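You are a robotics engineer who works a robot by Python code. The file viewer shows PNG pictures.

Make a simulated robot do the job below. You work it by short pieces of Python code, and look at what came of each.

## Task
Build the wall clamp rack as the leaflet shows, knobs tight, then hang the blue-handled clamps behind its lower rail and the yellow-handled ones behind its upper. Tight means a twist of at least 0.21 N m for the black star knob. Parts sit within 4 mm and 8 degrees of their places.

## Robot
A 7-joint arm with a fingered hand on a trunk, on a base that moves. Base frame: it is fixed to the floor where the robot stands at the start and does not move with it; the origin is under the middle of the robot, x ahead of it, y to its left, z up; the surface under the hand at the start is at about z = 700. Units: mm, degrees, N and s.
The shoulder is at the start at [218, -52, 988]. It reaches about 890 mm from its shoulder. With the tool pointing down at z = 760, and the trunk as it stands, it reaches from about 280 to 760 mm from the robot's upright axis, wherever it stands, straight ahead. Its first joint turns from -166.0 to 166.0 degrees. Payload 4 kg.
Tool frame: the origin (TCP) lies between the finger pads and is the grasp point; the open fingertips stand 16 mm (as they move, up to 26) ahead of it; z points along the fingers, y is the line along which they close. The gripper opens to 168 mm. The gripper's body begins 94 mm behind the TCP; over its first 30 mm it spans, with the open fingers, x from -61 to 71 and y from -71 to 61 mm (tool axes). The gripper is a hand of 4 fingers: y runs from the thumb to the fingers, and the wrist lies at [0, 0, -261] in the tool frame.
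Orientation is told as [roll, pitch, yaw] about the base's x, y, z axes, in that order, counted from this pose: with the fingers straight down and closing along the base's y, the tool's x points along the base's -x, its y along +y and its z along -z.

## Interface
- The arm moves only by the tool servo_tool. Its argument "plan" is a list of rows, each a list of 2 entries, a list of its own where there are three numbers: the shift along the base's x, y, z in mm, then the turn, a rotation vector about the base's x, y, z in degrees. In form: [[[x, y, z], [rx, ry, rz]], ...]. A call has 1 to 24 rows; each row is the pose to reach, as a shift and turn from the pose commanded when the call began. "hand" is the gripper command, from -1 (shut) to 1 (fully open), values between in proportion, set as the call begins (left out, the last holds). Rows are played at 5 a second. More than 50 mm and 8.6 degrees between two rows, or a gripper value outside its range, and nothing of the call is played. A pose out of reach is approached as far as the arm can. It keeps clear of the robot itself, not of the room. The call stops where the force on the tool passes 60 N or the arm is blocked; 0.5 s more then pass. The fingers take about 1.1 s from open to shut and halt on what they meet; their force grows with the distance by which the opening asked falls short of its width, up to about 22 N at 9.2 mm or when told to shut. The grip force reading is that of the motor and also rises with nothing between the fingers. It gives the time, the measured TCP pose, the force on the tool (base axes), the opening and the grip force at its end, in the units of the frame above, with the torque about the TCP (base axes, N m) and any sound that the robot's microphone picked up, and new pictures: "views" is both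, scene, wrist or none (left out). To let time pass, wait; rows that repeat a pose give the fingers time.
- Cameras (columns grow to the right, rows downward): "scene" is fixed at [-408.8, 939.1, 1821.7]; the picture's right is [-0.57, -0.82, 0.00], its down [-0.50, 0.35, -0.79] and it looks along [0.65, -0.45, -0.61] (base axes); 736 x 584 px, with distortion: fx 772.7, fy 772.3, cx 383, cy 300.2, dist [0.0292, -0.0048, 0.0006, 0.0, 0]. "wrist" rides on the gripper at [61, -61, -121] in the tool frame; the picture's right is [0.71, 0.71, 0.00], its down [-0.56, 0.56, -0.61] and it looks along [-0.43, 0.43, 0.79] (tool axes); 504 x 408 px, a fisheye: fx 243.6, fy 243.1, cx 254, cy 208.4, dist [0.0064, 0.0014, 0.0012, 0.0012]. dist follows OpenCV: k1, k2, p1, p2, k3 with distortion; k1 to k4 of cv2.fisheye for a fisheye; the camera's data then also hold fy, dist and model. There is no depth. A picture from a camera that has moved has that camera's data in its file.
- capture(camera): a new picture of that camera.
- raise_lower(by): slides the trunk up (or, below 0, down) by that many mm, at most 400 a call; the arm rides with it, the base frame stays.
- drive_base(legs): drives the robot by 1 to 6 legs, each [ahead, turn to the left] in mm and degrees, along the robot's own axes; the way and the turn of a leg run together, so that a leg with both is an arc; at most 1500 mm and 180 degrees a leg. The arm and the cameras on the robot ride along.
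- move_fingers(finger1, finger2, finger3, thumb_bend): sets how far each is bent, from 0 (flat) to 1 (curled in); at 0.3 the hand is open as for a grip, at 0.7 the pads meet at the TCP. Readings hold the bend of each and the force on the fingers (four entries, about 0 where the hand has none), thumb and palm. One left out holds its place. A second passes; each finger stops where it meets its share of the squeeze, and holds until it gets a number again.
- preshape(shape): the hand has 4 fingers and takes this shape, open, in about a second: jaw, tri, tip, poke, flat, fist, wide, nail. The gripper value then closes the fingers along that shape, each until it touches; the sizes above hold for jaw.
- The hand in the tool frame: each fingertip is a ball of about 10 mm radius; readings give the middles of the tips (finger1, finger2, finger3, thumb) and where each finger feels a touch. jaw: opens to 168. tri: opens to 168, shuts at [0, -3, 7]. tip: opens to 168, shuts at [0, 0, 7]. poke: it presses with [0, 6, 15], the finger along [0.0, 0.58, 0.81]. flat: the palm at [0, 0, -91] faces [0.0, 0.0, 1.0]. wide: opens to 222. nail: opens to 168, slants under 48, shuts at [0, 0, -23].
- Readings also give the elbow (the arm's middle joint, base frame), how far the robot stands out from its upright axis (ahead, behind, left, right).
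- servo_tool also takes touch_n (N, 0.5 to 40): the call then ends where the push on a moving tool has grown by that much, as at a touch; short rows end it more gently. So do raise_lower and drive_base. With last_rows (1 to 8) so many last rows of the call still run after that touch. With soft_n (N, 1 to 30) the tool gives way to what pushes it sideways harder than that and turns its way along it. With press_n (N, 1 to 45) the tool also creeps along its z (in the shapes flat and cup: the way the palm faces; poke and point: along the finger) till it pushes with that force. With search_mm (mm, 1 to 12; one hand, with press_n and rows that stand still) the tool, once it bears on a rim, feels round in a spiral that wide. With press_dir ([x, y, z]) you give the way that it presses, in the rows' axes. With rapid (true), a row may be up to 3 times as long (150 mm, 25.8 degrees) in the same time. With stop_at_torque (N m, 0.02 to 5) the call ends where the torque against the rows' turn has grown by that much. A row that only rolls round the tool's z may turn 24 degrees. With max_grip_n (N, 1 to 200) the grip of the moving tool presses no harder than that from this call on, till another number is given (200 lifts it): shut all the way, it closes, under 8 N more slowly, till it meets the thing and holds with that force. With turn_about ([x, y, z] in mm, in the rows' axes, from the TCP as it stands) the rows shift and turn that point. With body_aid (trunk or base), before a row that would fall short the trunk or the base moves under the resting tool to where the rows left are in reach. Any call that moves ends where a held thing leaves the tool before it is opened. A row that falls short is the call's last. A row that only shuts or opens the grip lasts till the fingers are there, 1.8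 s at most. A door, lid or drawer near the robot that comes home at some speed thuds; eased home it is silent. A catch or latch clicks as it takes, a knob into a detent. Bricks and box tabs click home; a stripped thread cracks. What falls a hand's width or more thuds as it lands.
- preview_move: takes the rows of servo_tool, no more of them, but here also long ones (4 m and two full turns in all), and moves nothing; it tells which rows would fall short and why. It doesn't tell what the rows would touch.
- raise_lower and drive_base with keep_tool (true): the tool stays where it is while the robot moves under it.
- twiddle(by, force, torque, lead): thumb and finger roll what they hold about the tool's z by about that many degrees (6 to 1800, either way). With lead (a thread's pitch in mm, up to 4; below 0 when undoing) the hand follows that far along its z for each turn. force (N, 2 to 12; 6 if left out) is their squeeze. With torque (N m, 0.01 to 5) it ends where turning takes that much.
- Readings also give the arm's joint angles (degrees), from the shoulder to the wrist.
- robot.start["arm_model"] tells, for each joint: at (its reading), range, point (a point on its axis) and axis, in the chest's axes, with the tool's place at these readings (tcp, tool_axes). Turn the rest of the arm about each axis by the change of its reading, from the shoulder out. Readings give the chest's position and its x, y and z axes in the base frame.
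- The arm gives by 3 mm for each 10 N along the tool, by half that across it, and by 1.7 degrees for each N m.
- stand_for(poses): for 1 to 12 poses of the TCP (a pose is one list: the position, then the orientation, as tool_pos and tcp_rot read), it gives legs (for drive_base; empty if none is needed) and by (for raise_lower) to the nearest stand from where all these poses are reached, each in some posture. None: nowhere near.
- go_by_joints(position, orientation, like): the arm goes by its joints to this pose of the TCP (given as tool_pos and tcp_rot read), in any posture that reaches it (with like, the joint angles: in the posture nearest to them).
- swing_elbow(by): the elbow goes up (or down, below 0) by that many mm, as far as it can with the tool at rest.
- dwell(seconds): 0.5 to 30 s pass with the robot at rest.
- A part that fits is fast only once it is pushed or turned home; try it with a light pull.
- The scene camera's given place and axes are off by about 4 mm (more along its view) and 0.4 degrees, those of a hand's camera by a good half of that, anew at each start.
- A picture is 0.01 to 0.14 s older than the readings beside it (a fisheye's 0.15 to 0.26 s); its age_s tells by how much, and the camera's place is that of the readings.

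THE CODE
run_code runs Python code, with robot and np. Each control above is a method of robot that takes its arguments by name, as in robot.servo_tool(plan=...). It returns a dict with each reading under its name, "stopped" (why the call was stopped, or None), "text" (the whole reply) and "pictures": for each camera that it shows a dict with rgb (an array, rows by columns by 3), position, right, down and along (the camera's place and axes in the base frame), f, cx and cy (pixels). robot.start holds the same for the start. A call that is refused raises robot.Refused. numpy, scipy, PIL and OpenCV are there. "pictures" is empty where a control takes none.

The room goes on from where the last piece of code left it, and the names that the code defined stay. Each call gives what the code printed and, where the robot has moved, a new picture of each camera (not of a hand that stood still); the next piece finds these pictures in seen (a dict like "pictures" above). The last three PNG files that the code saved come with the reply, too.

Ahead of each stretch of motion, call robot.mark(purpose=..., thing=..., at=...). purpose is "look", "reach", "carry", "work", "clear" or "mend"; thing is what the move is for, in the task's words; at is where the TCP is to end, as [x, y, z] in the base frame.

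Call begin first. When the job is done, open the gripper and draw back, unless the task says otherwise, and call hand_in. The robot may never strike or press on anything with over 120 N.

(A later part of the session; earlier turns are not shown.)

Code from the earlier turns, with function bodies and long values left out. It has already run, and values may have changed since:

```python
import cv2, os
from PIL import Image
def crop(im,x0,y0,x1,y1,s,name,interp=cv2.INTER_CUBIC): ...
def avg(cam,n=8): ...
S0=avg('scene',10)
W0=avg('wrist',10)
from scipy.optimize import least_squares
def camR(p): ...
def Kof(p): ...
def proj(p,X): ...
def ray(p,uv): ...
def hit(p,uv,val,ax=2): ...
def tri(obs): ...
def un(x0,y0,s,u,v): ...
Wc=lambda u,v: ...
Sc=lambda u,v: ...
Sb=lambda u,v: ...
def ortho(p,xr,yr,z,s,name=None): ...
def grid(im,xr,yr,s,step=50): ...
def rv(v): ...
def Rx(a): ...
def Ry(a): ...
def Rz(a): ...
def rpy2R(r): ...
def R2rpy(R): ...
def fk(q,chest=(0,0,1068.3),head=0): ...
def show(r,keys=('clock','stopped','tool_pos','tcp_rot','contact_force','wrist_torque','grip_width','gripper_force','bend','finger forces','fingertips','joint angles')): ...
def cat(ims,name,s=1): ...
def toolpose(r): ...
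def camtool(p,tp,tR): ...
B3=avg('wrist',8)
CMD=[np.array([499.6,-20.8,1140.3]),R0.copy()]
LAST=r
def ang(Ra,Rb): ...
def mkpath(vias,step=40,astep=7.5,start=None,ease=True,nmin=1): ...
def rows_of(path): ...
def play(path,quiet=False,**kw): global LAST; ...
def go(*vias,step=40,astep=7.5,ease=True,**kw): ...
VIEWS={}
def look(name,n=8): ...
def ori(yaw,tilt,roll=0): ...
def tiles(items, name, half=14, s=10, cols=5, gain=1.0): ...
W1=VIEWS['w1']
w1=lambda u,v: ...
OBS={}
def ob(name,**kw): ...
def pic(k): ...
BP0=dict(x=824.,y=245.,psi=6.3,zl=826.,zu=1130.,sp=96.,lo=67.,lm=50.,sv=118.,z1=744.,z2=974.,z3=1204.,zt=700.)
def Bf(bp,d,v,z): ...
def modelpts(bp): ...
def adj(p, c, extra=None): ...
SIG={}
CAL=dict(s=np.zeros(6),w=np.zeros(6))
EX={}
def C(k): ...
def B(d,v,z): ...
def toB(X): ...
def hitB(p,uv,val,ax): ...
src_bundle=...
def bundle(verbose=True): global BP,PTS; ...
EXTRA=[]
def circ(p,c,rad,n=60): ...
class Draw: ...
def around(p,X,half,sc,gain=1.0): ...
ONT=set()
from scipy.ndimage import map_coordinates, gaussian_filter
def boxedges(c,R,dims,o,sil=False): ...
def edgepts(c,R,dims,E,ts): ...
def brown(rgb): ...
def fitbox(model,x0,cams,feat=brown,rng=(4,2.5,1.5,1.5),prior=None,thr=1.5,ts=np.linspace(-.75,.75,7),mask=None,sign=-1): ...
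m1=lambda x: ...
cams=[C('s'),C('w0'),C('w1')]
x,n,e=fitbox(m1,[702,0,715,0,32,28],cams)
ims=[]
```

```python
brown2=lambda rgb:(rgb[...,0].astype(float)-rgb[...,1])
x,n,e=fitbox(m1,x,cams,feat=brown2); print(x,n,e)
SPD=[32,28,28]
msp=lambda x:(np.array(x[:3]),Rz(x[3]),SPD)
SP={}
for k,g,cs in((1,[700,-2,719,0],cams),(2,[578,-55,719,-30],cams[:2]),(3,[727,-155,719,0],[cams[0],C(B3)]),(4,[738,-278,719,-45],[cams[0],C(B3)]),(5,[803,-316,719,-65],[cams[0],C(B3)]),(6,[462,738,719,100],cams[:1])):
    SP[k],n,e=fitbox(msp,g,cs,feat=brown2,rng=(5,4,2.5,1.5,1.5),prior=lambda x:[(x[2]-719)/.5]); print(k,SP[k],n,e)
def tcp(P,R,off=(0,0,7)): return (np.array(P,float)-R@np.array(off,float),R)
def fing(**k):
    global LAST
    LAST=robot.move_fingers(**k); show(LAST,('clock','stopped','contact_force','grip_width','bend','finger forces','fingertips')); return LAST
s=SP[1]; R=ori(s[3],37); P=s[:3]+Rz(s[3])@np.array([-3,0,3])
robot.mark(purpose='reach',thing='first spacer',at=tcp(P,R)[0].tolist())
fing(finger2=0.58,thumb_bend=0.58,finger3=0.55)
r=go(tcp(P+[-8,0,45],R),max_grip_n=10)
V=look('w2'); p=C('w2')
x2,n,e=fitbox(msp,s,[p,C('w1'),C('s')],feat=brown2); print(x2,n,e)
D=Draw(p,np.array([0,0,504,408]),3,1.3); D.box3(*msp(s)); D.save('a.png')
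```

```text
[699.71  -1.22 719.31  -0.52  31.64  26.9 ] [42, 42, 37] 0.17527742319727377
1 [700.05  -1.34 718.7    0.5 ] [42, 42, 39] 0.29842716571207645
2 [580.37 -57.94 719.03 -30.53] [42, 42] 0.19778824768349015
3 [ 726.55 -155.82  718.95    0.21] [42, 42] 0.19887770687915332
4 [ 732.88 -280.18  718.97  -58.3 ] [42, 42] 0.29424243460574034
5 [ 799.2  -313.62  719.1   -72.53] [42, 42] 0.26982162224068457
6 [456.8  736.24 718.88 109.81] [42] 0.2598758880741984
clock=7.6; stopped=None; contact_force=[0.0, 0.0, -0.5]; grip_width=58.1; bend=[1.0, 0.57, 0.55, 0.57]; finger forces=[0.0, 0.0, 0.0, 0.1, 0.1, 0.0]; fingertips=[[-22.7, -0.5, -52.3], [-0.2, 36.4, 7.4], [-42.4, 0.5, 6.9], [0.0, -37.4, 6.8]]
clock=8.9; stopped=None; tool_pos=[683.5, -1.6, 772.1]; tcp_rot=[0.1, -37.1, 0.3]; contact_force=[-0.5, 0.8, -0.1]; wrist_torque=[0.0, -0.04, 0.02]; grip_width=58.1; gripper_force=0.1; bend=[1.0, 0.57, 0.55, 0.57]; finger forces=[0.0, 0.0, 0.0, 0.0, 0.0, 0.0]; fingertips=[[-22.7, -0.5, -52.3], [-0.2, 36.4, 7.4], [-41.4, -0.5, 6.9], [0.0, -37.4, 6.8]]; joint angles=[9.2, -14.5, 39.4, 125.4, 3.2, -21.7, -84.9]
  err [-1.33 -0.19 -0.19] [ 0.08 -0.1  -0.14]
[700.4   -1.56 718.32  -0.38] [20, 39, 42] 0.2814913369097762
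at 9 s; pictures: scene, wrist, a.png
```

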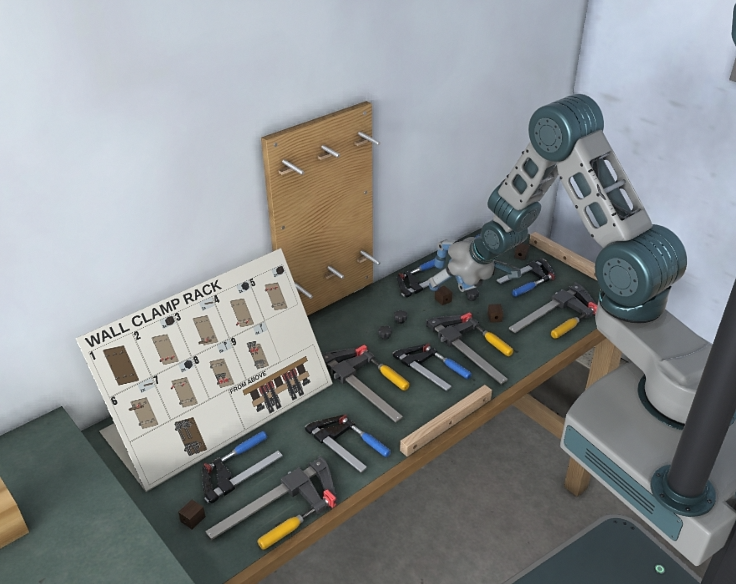

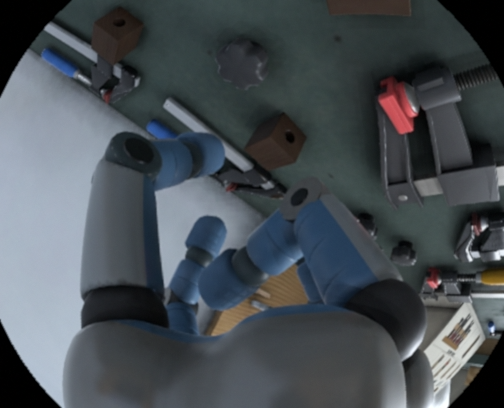

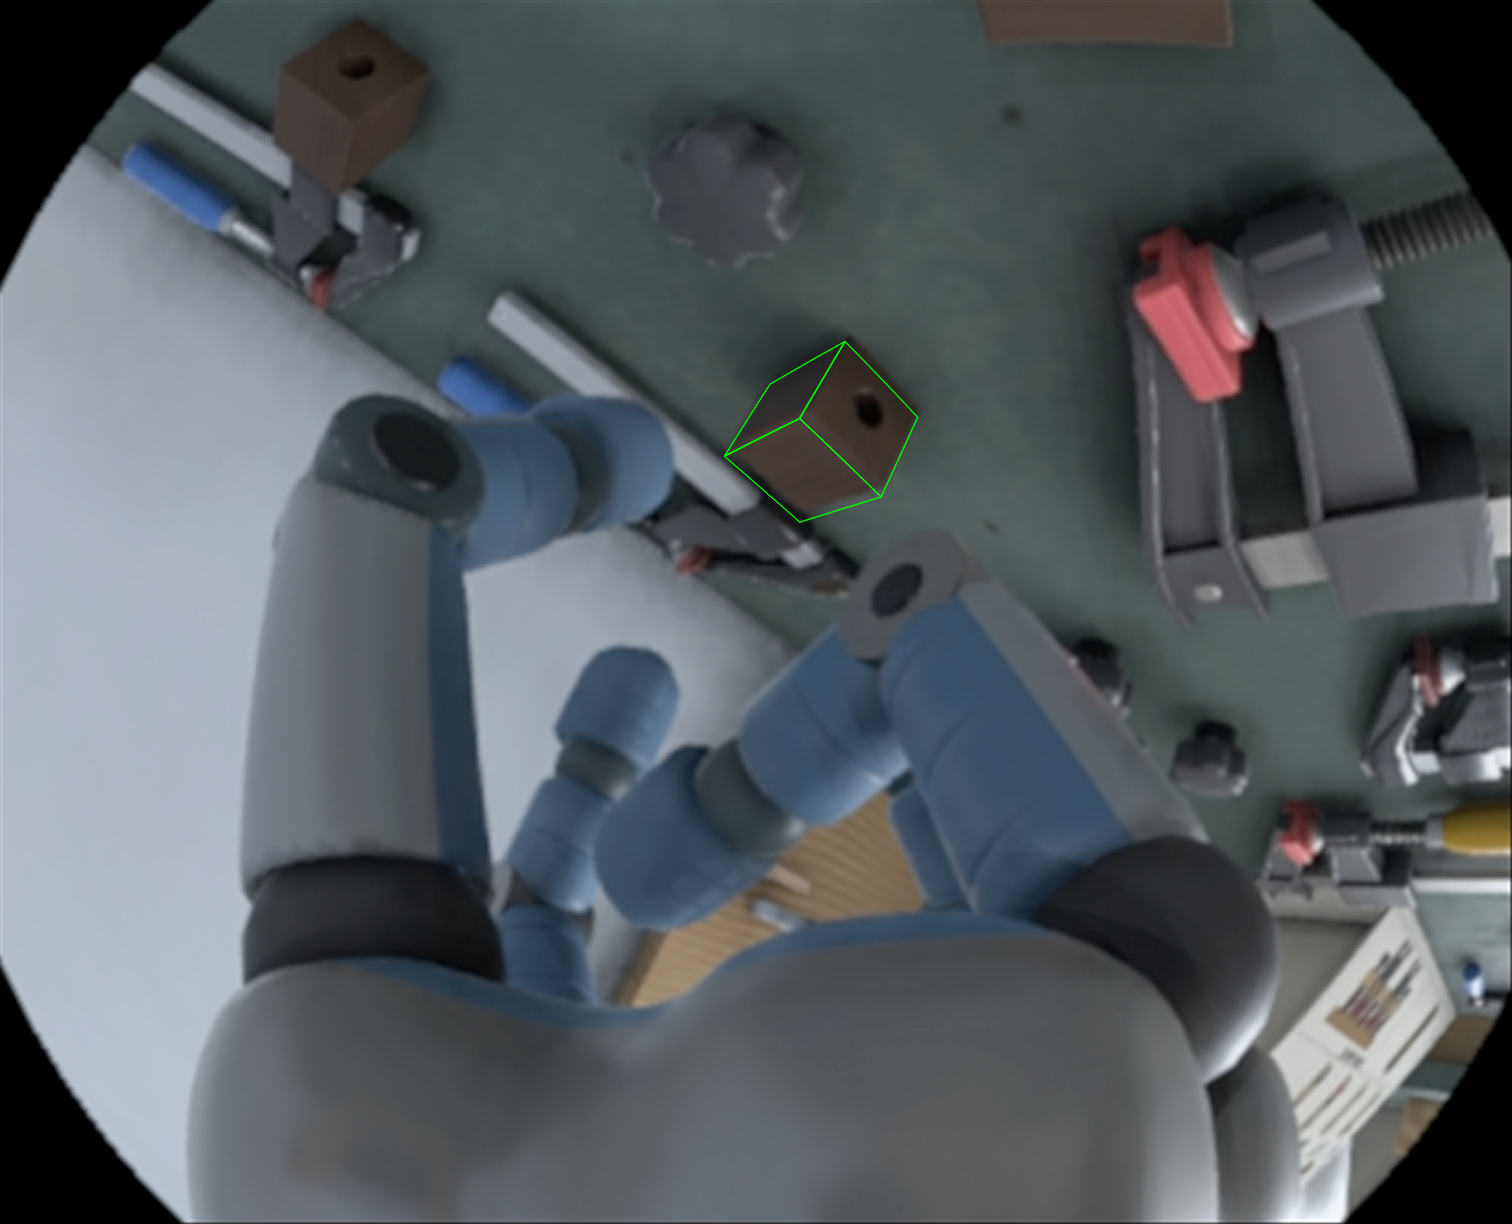

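```python
def blob(p,uv,rad=4,sign=-1,feat=lambda a:a.astype(float).sum(2),it=4):
    f=feat(p['rgb'])*sign; uv=np.array(uv,float)
    for i in range(it):
        g=np.arange(-rad,rad+.01,.5); X,Y=np.meshgrid(g,g); Rr=np.hypot(X,Y)
        val=map_coordinates(f,[uv[1]+Y,uv[0]+X],order=1,mode='nearest')
        bg=np.median(val[(Rr>rad-1)&(Rr<=rad)]); w=np.clip(val-bg-0.3*(val[Rr<=rad].max()-bg),0,None)*(Rr<=rad)
        uv=uv+np.array([(w*X).sum(),(w*Y).sum()])/(w.sum()+1e-9)
    return uv
W2=VIEWS['w2']; d3=lambda u,v:(u/3,v/3)
ob('st1',w1=blob(W1,w1(921,39)),w2=blob(W2,d3(1011,115),5),w0=blob(W0,Wc(617,457),3))
ob('st2',w1=blob(W1,w1(931,329)),w2=blob(W2,d3(992,526),5),w0=blob(W0,Wc(653,646),3),s=blob(S0,Sb(271,601),2.5))
ob('st3',w1=blob(W1,w1(691,73),3),w2=blob(W2,d3(628,156),3))
ob('rivC',w2=blob(W2,d3(1208,592),8,1),w1=blob(W1,OBS['rivC']['w1'],6,1))
ob('leafBR',w2=d3(1410,908)); ob('leafBL',w2=d3(1458,1010))
ob('barB1a',w2=d3(511,290)); ob('barB1b',w2=d3(486,317))
for n in('hole1','hole3'): OBS.pop(n)
ONT={'st1','st2','st3'}
bundle()
tiles([(n+' '+k,pic(k),uv) for n in('st1','st2','st3','rivC') for k,uv in OBS[n].items()],'a.png',half=10,s=10,cols=7,gain=1.4)
x2,n,e=fitbox(m1,list(s)+[32,28],[C('w2'),C('w1'),C('w0')],feat=brown2,mask=lambda p,P,uv:np.ones(len(uv),bool)); print(x2,n,e)
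```

```text
scene [ 2.52  1.43 -1.69  0.11 -0.03  0.12] wrist [ 0.6   0.35  0.27 -0.15  0.05 -0.21] sd [1.87 1.9  2.13 0.14 0.13 0.13]
{'x': '818.8±1.9', 'y': '236.8±2.5', 'psi': '6.6±0.2', 'zl': '823.2±1.7', 'zu': '1117.9±1.5', 'sp': '95.0±0.4', 'lo': '60.5±0.7', 'lm': '49.9±0.8', 'sv': '110.1±0.5', 'z1': '742.6±1.9', 'z2': '972.9±1.5', 'z3': '1158.2±1.6', 'zt': '702.6±2.1'}
w0 [ 0.1   0.13  0.05  0.02 -0.02  0.02] rms 0.48 {'corner': [0.1, 1.0], 'leafBR': [1.3, 0.0], 'scrBL': [0.6, 1.2], 'bLM': [-0.8, -0.0]}
w1 [-0.78 -0.34 -0.32  0.01  0.1  -0.01] rms 0.41 {'leafBR': [0.9, 0.9], 'barB1a': [1.0, -0.8]}
w2 [ 0.68  0.22  0.23 -0.01 -0.05 -0.03] rms 0.82 {'leafBR': [-0.8, -2.8], 'barB1a': [-1.0, 0.4], 'leafBL': [-0.7, 0.6]}
s None rms 0.34 {'leafBR': [0.2, -0.9], 'barB1a': [-0.6, 1.2]}
{'rivC': [629.5, 79.2, 719.6], 'rivR': [542.0, -279.9, 720.4], 'corner': [896.7, -355.2, 704.4], 'leafBR': [596.8, 367.9, 711.8], 'barB1a': [760.3, -88.6, 708.3], 'barB1b': [773.5, -89.2, 712.6], 'boardBR': [833.1, 106.8, 719.7], 'leafBL': [553.0, 782.1, 706.6], 'st1': [615.0, -38.8, 702.8], 'st2': [693.4, 58.7, 702.1], 'st3': [689.7, -83.4, 703.2]}
[699.22  -1.49 716.08  -0.75  31.55  27.47] [40, 37, 42] 0.26450885490837783
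at 9 s; pictures: a.png
```

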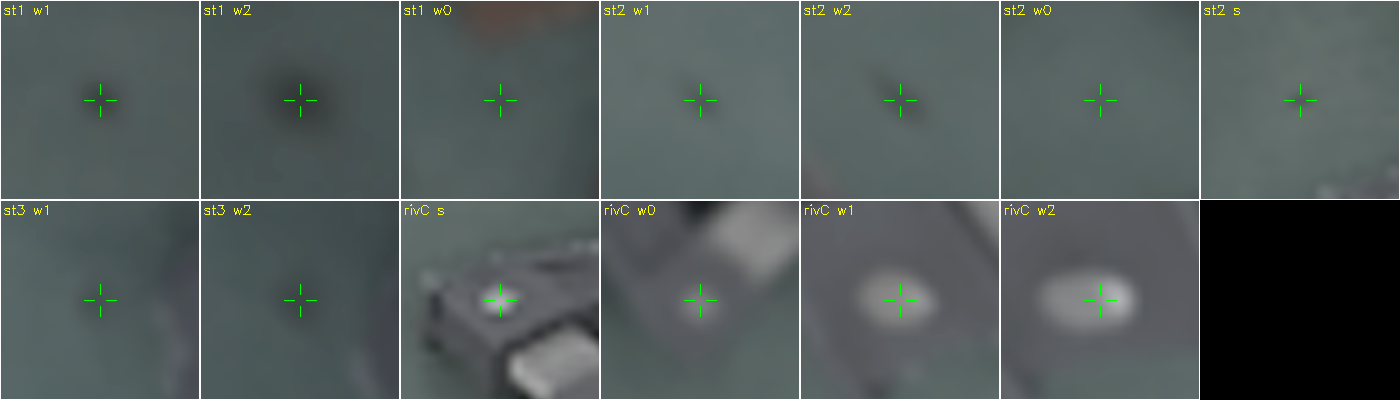

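```python
del OBS['leafBR']['w2']; del OBS['barB1a']; OBS['rivC']['w2']=np.array(d3(1208,592))
R=ori(-0.5,37); P=np.array([699.3-3,-1.5,719.0])
r=go(tcp(P,R),step=25)
r=fing(finger2=0.7,thumb_bend=0.7); print(r['text'])
V=look('w3'); p=C('w3')
D=Draw(p,np.array([100,60,400,330]),4,1.4); D.box3(*msp(x2)); D.save('a.png')
```

```text
clock=9.9; stopped=None; tool_pos=[691.7, -1.4, 724.2]; tcp_rot=[0.0, -36.9, -0.6]; contact_force=[0.1, -0.9, -0.4]; wrist_torque=[0.04, 0.03, -0.02]; grip_width=58.1; gripper_force=0.0; bend=[1.0, 0.57, 0.55, 0.57]; finger forces=[0.0, 0.0, 0.0, 0.1, 0.0, 0.1]; fingertips=[[-22.7, -0.5, -52.3], [-0.2, 36.4, 7.4], [-41.4, -0.5, 6.9], [0.0, -37.4, 6.8]]; joint angles=[8.3, -13.8, 50.3, 119.3, 4.1, -26.3, -83.3]
  err [-0.39  0.06 -0.39] [ 0.   0.1 -0.1]
clock=11.1; stopped=None; contact_force=[1.0, -0.1, 0.6]; grip_width=56.3; bend=[1.0, 0.6, 0.55, 0.65]; finger forces=[0.0, 0.1, 0.0, 0.0, 0.0, 0.1]; fingertips=[[-22.7, -0.5, -52.3], [0.5, 29.3, 8.3], [-41.4, -0.5, 6.9], [-0.1, -25.4, 10.4]]
clock: 11.1
tool_pos: [691.5, -1.6, 724.4]
tcp_rot: [0.0, -36.9, -0.6]
contact_force: [1.0, -0.1, 0.6]
mean force: [0.02, 0.21, 0.0]
wrist_torque: [-0.01, 0.02, 0.0]
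grip_width: 56.3
gripper_force: 0.0
shape: fingers
bend: [1.0, 0.6, 0.55, 0.65]
finger forces: [0.0, 0.1, 0.0, 0.0, 0.0, 0.1]
fingertips: [[-22.7, -0.5, -52.3], [0.5, 29.3, 8.3], [-41.4, -0.5, 6.9], [-0.1, -25.4, 10.4]]
joint angles: [8.4, -13.8, 50.2, 119.4, 4.0, -26.3, -83.3]
elbow: [445.5, -1.7, 1207.4]
trunk travel left (down, up): [-552.0, 38.0]
robot x, y, heading: [-2.3, -3.0, 0.2]
stands out: [739.0, 255.0, 267.0, 267.0]
chest position: [-0.0, 0.4, 1067.9]
chest axes: [[1.0, 0.0, -0.0001], [0.0, 1.0, -0.0001], [0.0001, 0.0001, 1.0]]
at 11 s; pictures: scene, wrist, a.png
```

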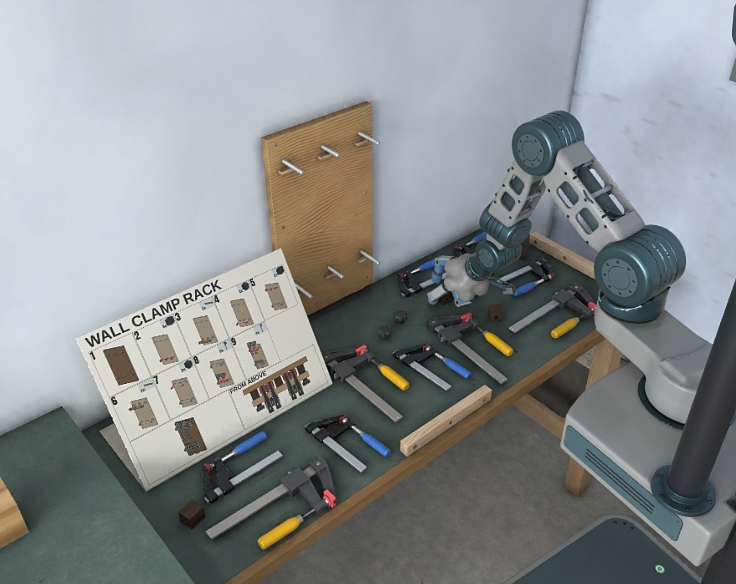

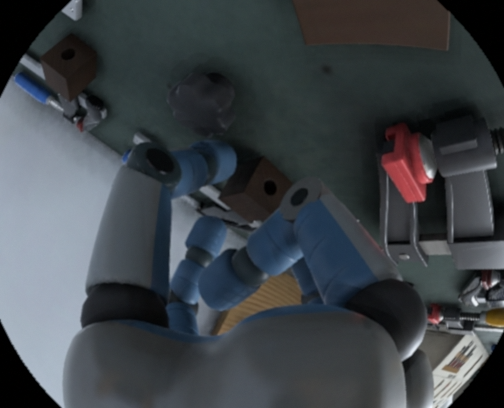

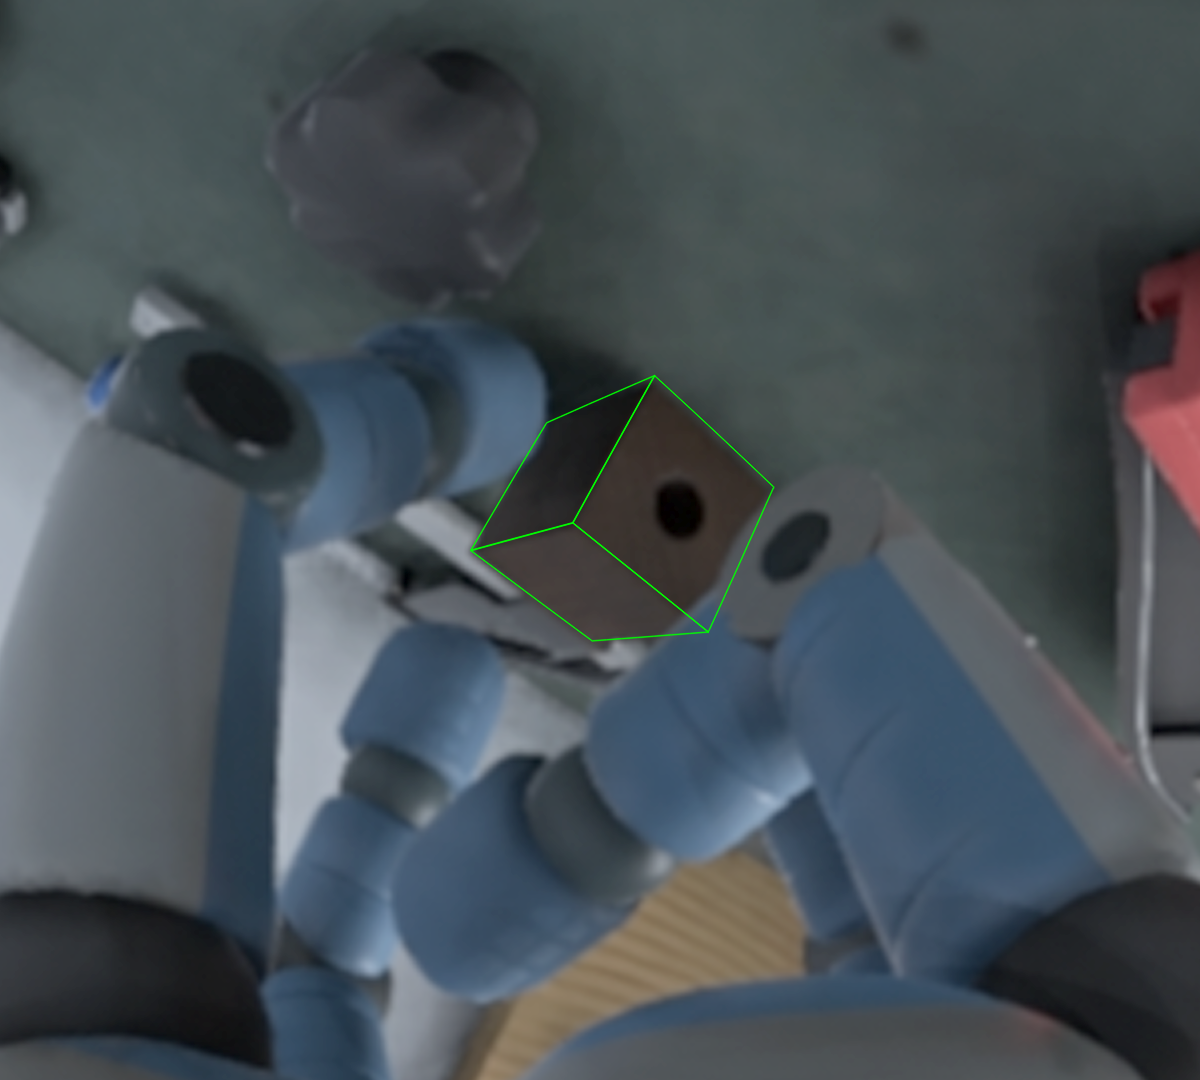

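```python
r=robot.dwell(seconds=1.2); LAST=r; print(r['text'])
V=look('w3b'); p=C('w3b')
D=Draw(p,np.array([100,60,400,330]),4,1.4); D.box3(*msp(x2)); D.save('a.png')
```

```text
clock: 12.3
tool_pos: [692.7, -2.0, 725.7]
tcp_rot: [0.1, -37.0, -0.7]
contact_force: [-0.1, -1.8, 2.1]
mean force: [0.06, -0.22, 0.65]
wrist_torque: [-0.02, 0.0, 0.0]
grip_width: 49.4
gripper_force: 6.4
shape: fingers
bend: [1.0, 0.58, 0.55, 0.7]
finger forces: [0.0, 5.6, 0.1, 0.0, 7.3, 0.0]
fingertips: [[-22.7, -0.5, -52.3], [-0.3, 31.6, 11.3], [-41.4, -0.5, 6.9], [-0.6, -10.2, 7.5]]
touch: [-, [0.4, 26.6, 9.9], -, [-0.2, -2.8, 7.3]]
joint angles: [8.4, -13.8, 50.1, 119.5, 4.0, -26.3, -83.4]
elbow: [446.3, -0.9, 1205.3]
trunk travel left (down, up): [-552.0, 38.0]
robot x, y, heading: [-2.3, -3.0, 0.2]
stands out: [739.0, 255.0, 267.0, 267.0]
chest position: [-0.2, 0.3, 1067.9]
chest axes: [[1.0, -0.0001, 0.0002], [0.0001, 1.0, 0.0001], [-0.0002, -0.0001, 1.0]]
at 12 s; pictures: scene, wrist, a.png
```

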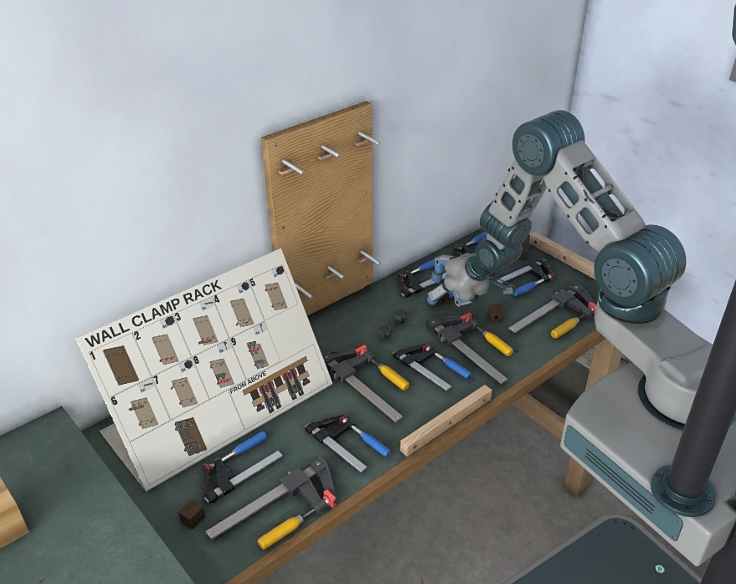

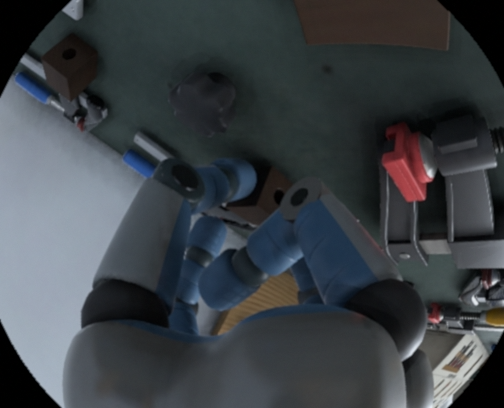

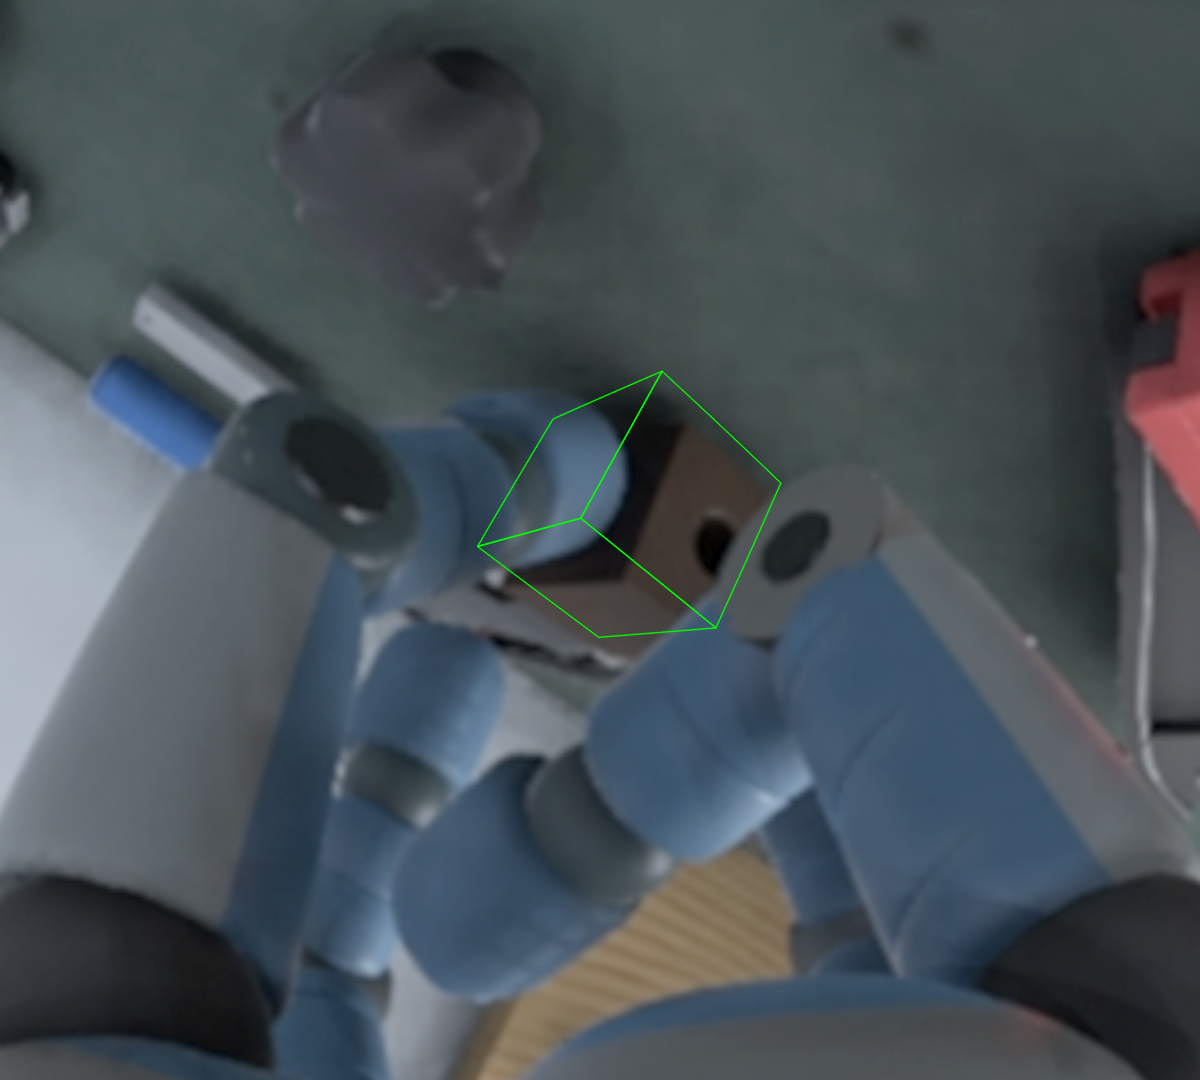

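```python
W3=VIEWS['w3']; W3b=VIEWS['w3b']
ob('st1',w3=blob(W3,(326,69),7),w3b=blob(W3b,(326,69),7)); ob('st3',w3=blob(W3,(169,85.5),3))
# give views the mean of read pose, joint model and command
def better(k,wc=0.45,wf=0.2):
    v=VIEWS[k]
    if 'raw' not in v: v['raw']={a:v[a] for a in('position','right','down','along')}
    return v
for k,v in VIEWS.items():
    if 'cmd' in v:
        f=fk(v['q'],v['chest']); a=camtool(v,*v['tool'])['position']; b=camtool(v,*v['cmd'])['position']; c=camtool(v,f[0],f[1])['position']
        print(k,'cam in read',a,'in cmd',b,'in fk',c,'fk-cmd',f[0]-v['cmd'][0])
bundle()
xa,n,e=fitbox(m1,list(x2),[C('w3'),C('w2'),C('w1'),C('w0')],feat=brown2); print(xa,n,e)
p=C('w3b'); D=Draw(p,np.array([200,130,320,240]),10,1.8)
pk={(-1,-1,-1):(100+683/4,60+427/4),(-1,-1,1):(100+627/4,60+580/4),(1,-1,1):(100+508/4,60+585/4),(-1,0,0):(100+718/4,60+545/4)}
def res(x): return np.r_[(proj(p,[x[:3]+rv(x[3:])@(np.array(k)*np.array(SPD)/2) for k in pk])-np.array(list(pk.values()))).ravel()/.6,(x[2]-xa[2])/.5,x[3:5]/2]
s=least_squares(res,np.r_[xa[:3]+[0,12,0],0,0,0]); print(s.x,s.fun)
D.box3(s.x[:3],rv(s.x[3:]),SPD); D.ring(s.x[:3]+rv(s.x[3:])@[-16,0,0],rv(s.x[3:])[:,0],3.5); D.save('a.png')
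print('in tool',CMD[1].T@(s.x[:3]-CMD[0]))
```

```text
w1 cam in read [  60.84  -61.74 -121.66] in cmd [  59.94  -62.49 -121.44] in fk [  60.01  -62.05 -120.41] fk-cmd [-0.59 -0.3   0.91]
w2 cam in read [  60.22  -62.76 -120.63] in cmd [  61.78  -62.73 -121.2 ] in fk [  61.26  -63.26 -120.19] fk-cmd [-0.87  0.26  0.54]
w3 cam in read [  59.9   -62.77 -121.5 ] in cmd [  60.35  -62.7  -121.87] in fk [  59.94  -63.15 -121.27] fk-cmd [-0.58  0.14  0.12]
w3b cam in read [  60.36  -62.57 -121.47] in cmd [  59.37  -62.89 -122.01] in fk [  58.95  -63.11 -120.83] fk-cmd [-1.03  0.02  0.51]
scene [ 1.51  2.09 -1.15  0.06 -0.09  0.08] wrist [ 0.37  0.3   0.04 -0.14  0.06 -0.29] sd [1.86 1.9  2.09 0.13 0.12 0.13]
{'x': '818.8±1.8', 'y': '235.8±2.4', 'psi': '6.6±0.2', 'zl': '823.9±1.7', 'zu': '1118.4±1.5', 'sp': '95.0±0.4', 'lo': '60.5±0.7', 'lm': '49.9±0.8', 'sv': '110.1±0.5', 'z1': '743.3±1.9', 'z2': '973.4±1.5', 'z3': '1158.7±1.6', 'zt': '703.6±1.9'}
w0 [ 0.1   0.07  0.02  0.01 -0.02  0.01] rms 0.45 {'corner': [0.0, 1.1], 'scrBL': [0.6, 1.2], 'bLM': [-0.9, -0.0]}
w1 [-0.73 -0.54 -0.25 -0.02  0.06 -0.03] rms 0.18 {}
w2 [ 0.46  0.01  0.49  0.02 -0.03 -0.01] rms 0.28 {'leafBL': [-0.8, 0.4]}
w3 [ 0.49  0.22 -0.12  0.01 -0.    0.01] rms 0.17 {}
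w3b [-0.35  0.19 -0.13  0.    0.01  0.  ] rms 0.07 {}
s None rms 0.25 {}
{'rivC': [629.8, 78.5, 720.2], 'rivR': [541.2, -279.7, 721.8], 'corner': [895.4, -355.2, 705.5], 'leafBR': [599.0, 367.1, 709.8], 'barB1b': [773.0, -89.7, 713.1], 'boardBR': [832.7, 105.8, 720.6], 'leafBL': [553.2, 781.2, 707.9], 'st1': [614.4, -39.2, 704.1], 'st2': [692.9, 58.0, 703.0], 'st3': [688.8, -83.9, 704.2]}
[698.23  -2.31 717.58  -0.69  31.6   27.21] [31, 41, 37, 42] 0.30274587394222424
[703.12   7.88 716.94  -4.45  -0.34  -5.51] [ 2.24 -1.07 -1.21 -0.47 -0.97  1.73 -0.45  0.76 -1.28 -2.22 -0.17]
in tool [-4.14  9.44 12.7 ]
at 12 s; pictures: a.png
```

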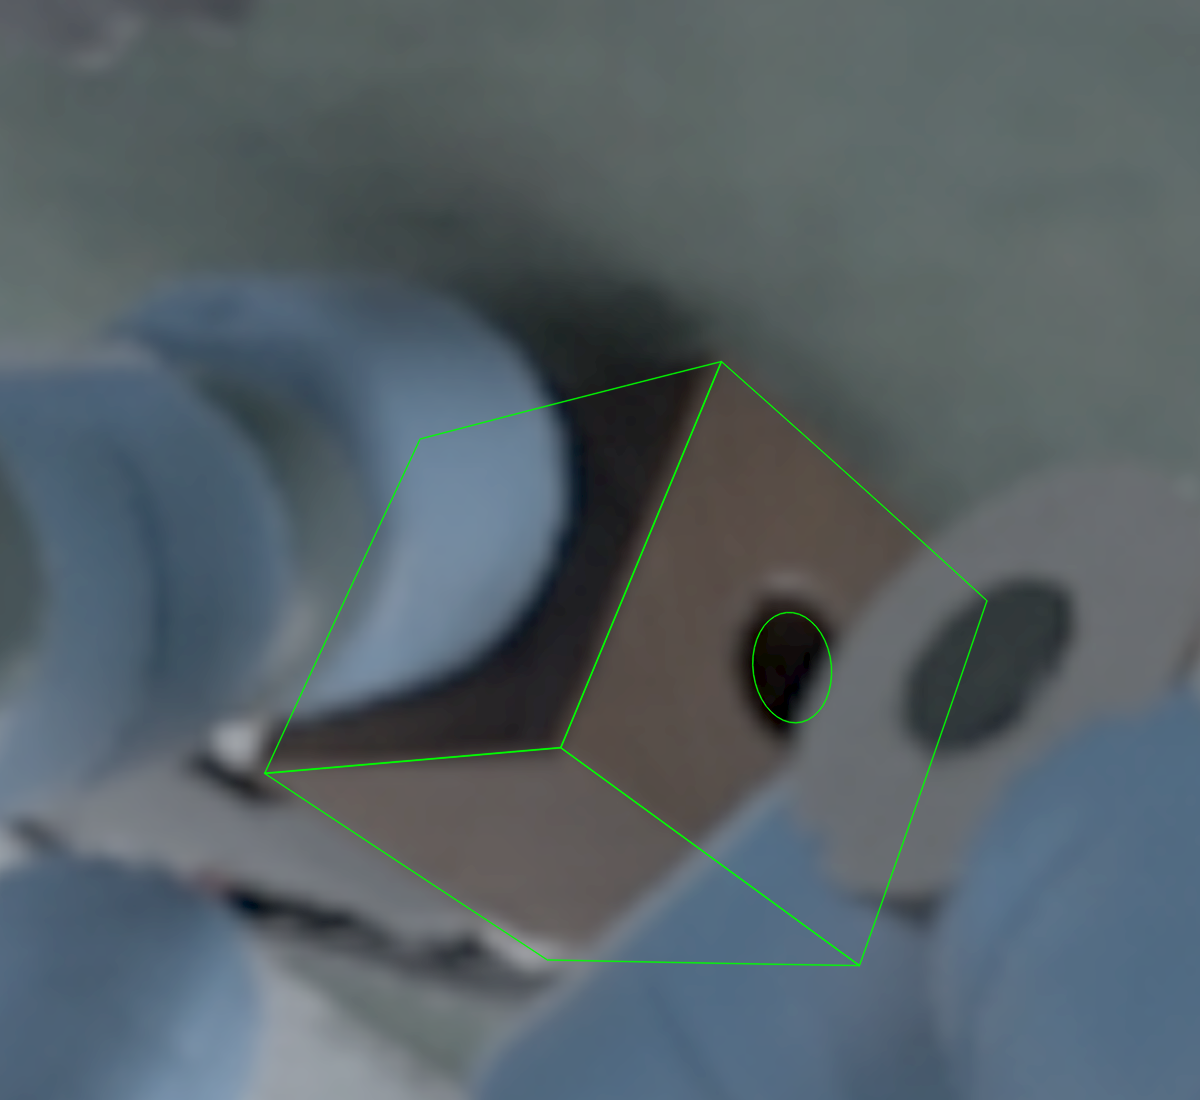

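```python
CTOOL=camtool(VIEWS['w3'],*VIEWS['w3']['tool']); CTOOL['position']=np.array([60.4,-62.6,-121.4])
def camat(pose,rgb=None):
    p,R=pose; d=dict(CTOOL); d['position']=p+R@CTOOL['position']
    for k in('right','down','along'): d[k]=R@CTOOL[k]
    if rgb is not None: d['rgb']=rgb
    return adj(d,CAL['w'])
def drawboard(D,col=(0,255,0)):
    for z in(BP['zl'],BP['zu']):
        for v,l in((-BP['sp'],BP['lo']),(0,BP['lm']),(BP['sp'],BP['lo'])):
            D.line([B(0,v,z),B(l,v,z)],col); D.ring(B(l,v,z),B(1,0,0)-B(0,0,0),4,col)
    for z in(BP['z1'],BP['z2'],BP['z3']):
        for v in(-BP['sv'],BP['sv']): D.ring(B(1,v,z),B(1,0,0)-B(0,0,0),4,(255,0,0))
    D.line([B(0,-130,721),B(0,130,721),B(0,130,1175),B(0,-130,1175),B(0,-130,721)],(255,255,0))
ims=[]
for d,v,z in((105,-95,824),(120,-95,860),(110,-65,835),(110,-95,880),(130,-130,850),(100,-50,850)):
    pose=tcp(B(d,v,z),ori(BP['psi'],37),(-4,10,12)); D=Draw(camat(pose,W3b['rgb']),np.array([0,0,504,408]),1,1.4); drawboard(D); cv2.putText(D.im,str((d,v,z)),(5,400),0,.5,(255,255,0)); ims.append(D.im)
Image.fromarray(np.vstack([np.hstack(ims[:3]),np.hstack(ims[3:])])).save('a.png')
```

```text
at 12 s; pictures: a.png
```

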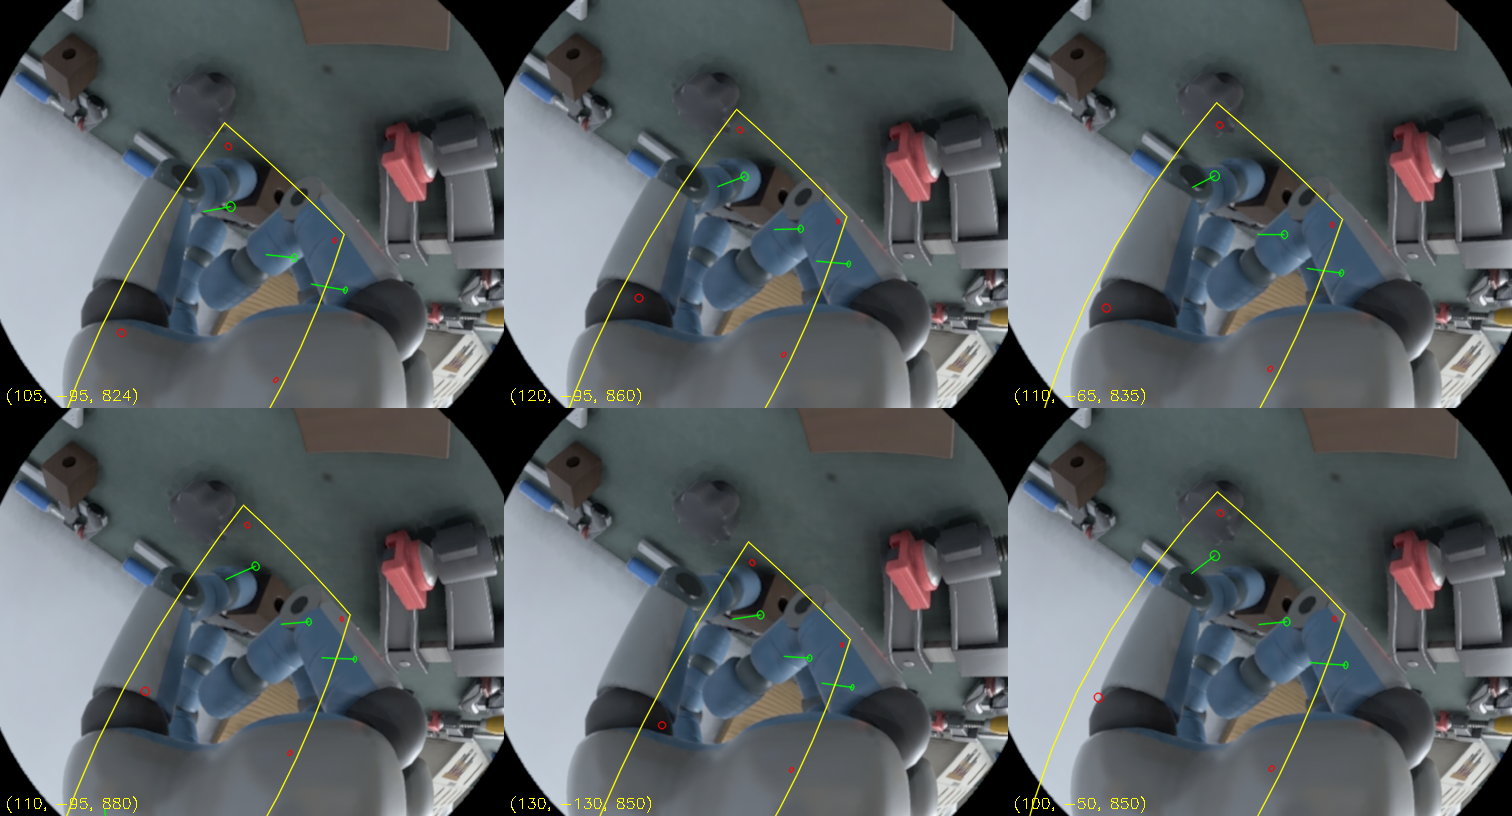

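```python
Rb=ori(BP['psi']+4,37)
end=tcp(B(88,0,826),Rb,(-4,10,12))
robot.mark(purpose='carry',thing='first spacer to the lower middle stud',at=end[0].tolist())
r=go((CMD[0]+[0,5,45],CMD[1]),tcp(B(108,-110,812),ori(BP['psi'],37),(-4,10,12)),end); print(r['touch'])
V=look('w4'); D=Draw(C('w4'),np.array([100,20,420,330]),4,1.4); drawboard(D); D.save('a.png')
D=Draw(C('w4'),np.array([200,130,320,240]),10,1.6); D.save('b.png')
```

```text
clock=14.3; stopped=None; tool_pos=[723.6, 214.8, 833.8]; tcp_rot=[-0.4, -36.9, 10.7]; contact_force=[-0.4, 0.5, 0.0]; wrist_torque=[-0.01, 0.0, -0.02]; grip_width=48.5; gripper_force=5.4; bend=[1.0, 0.57, 0.55, 0.7]; finger forces=[0.1, 6.0, 0.0, 0.1, 6.0, 0.1]; fingertips=[[-22.7, -0.5, -52.3], [-0.2, 34.3, 11.8], [-41.4, -0.5, 6.9], [0.3, -7.8, 5.8]]; joint angles=[-8.4, -18.8, 37.2, 107.6, 10.2, -0.6, -76.6]
  err [0.66 0.76 0.62] [-0.33  0.04 -0.1 ]
[None, [0.4, 27.1, 10.8], None, [0.1, -0.7, 7.5]]
at 14 s; pictures: scene, wrist, a.png, b.png
```

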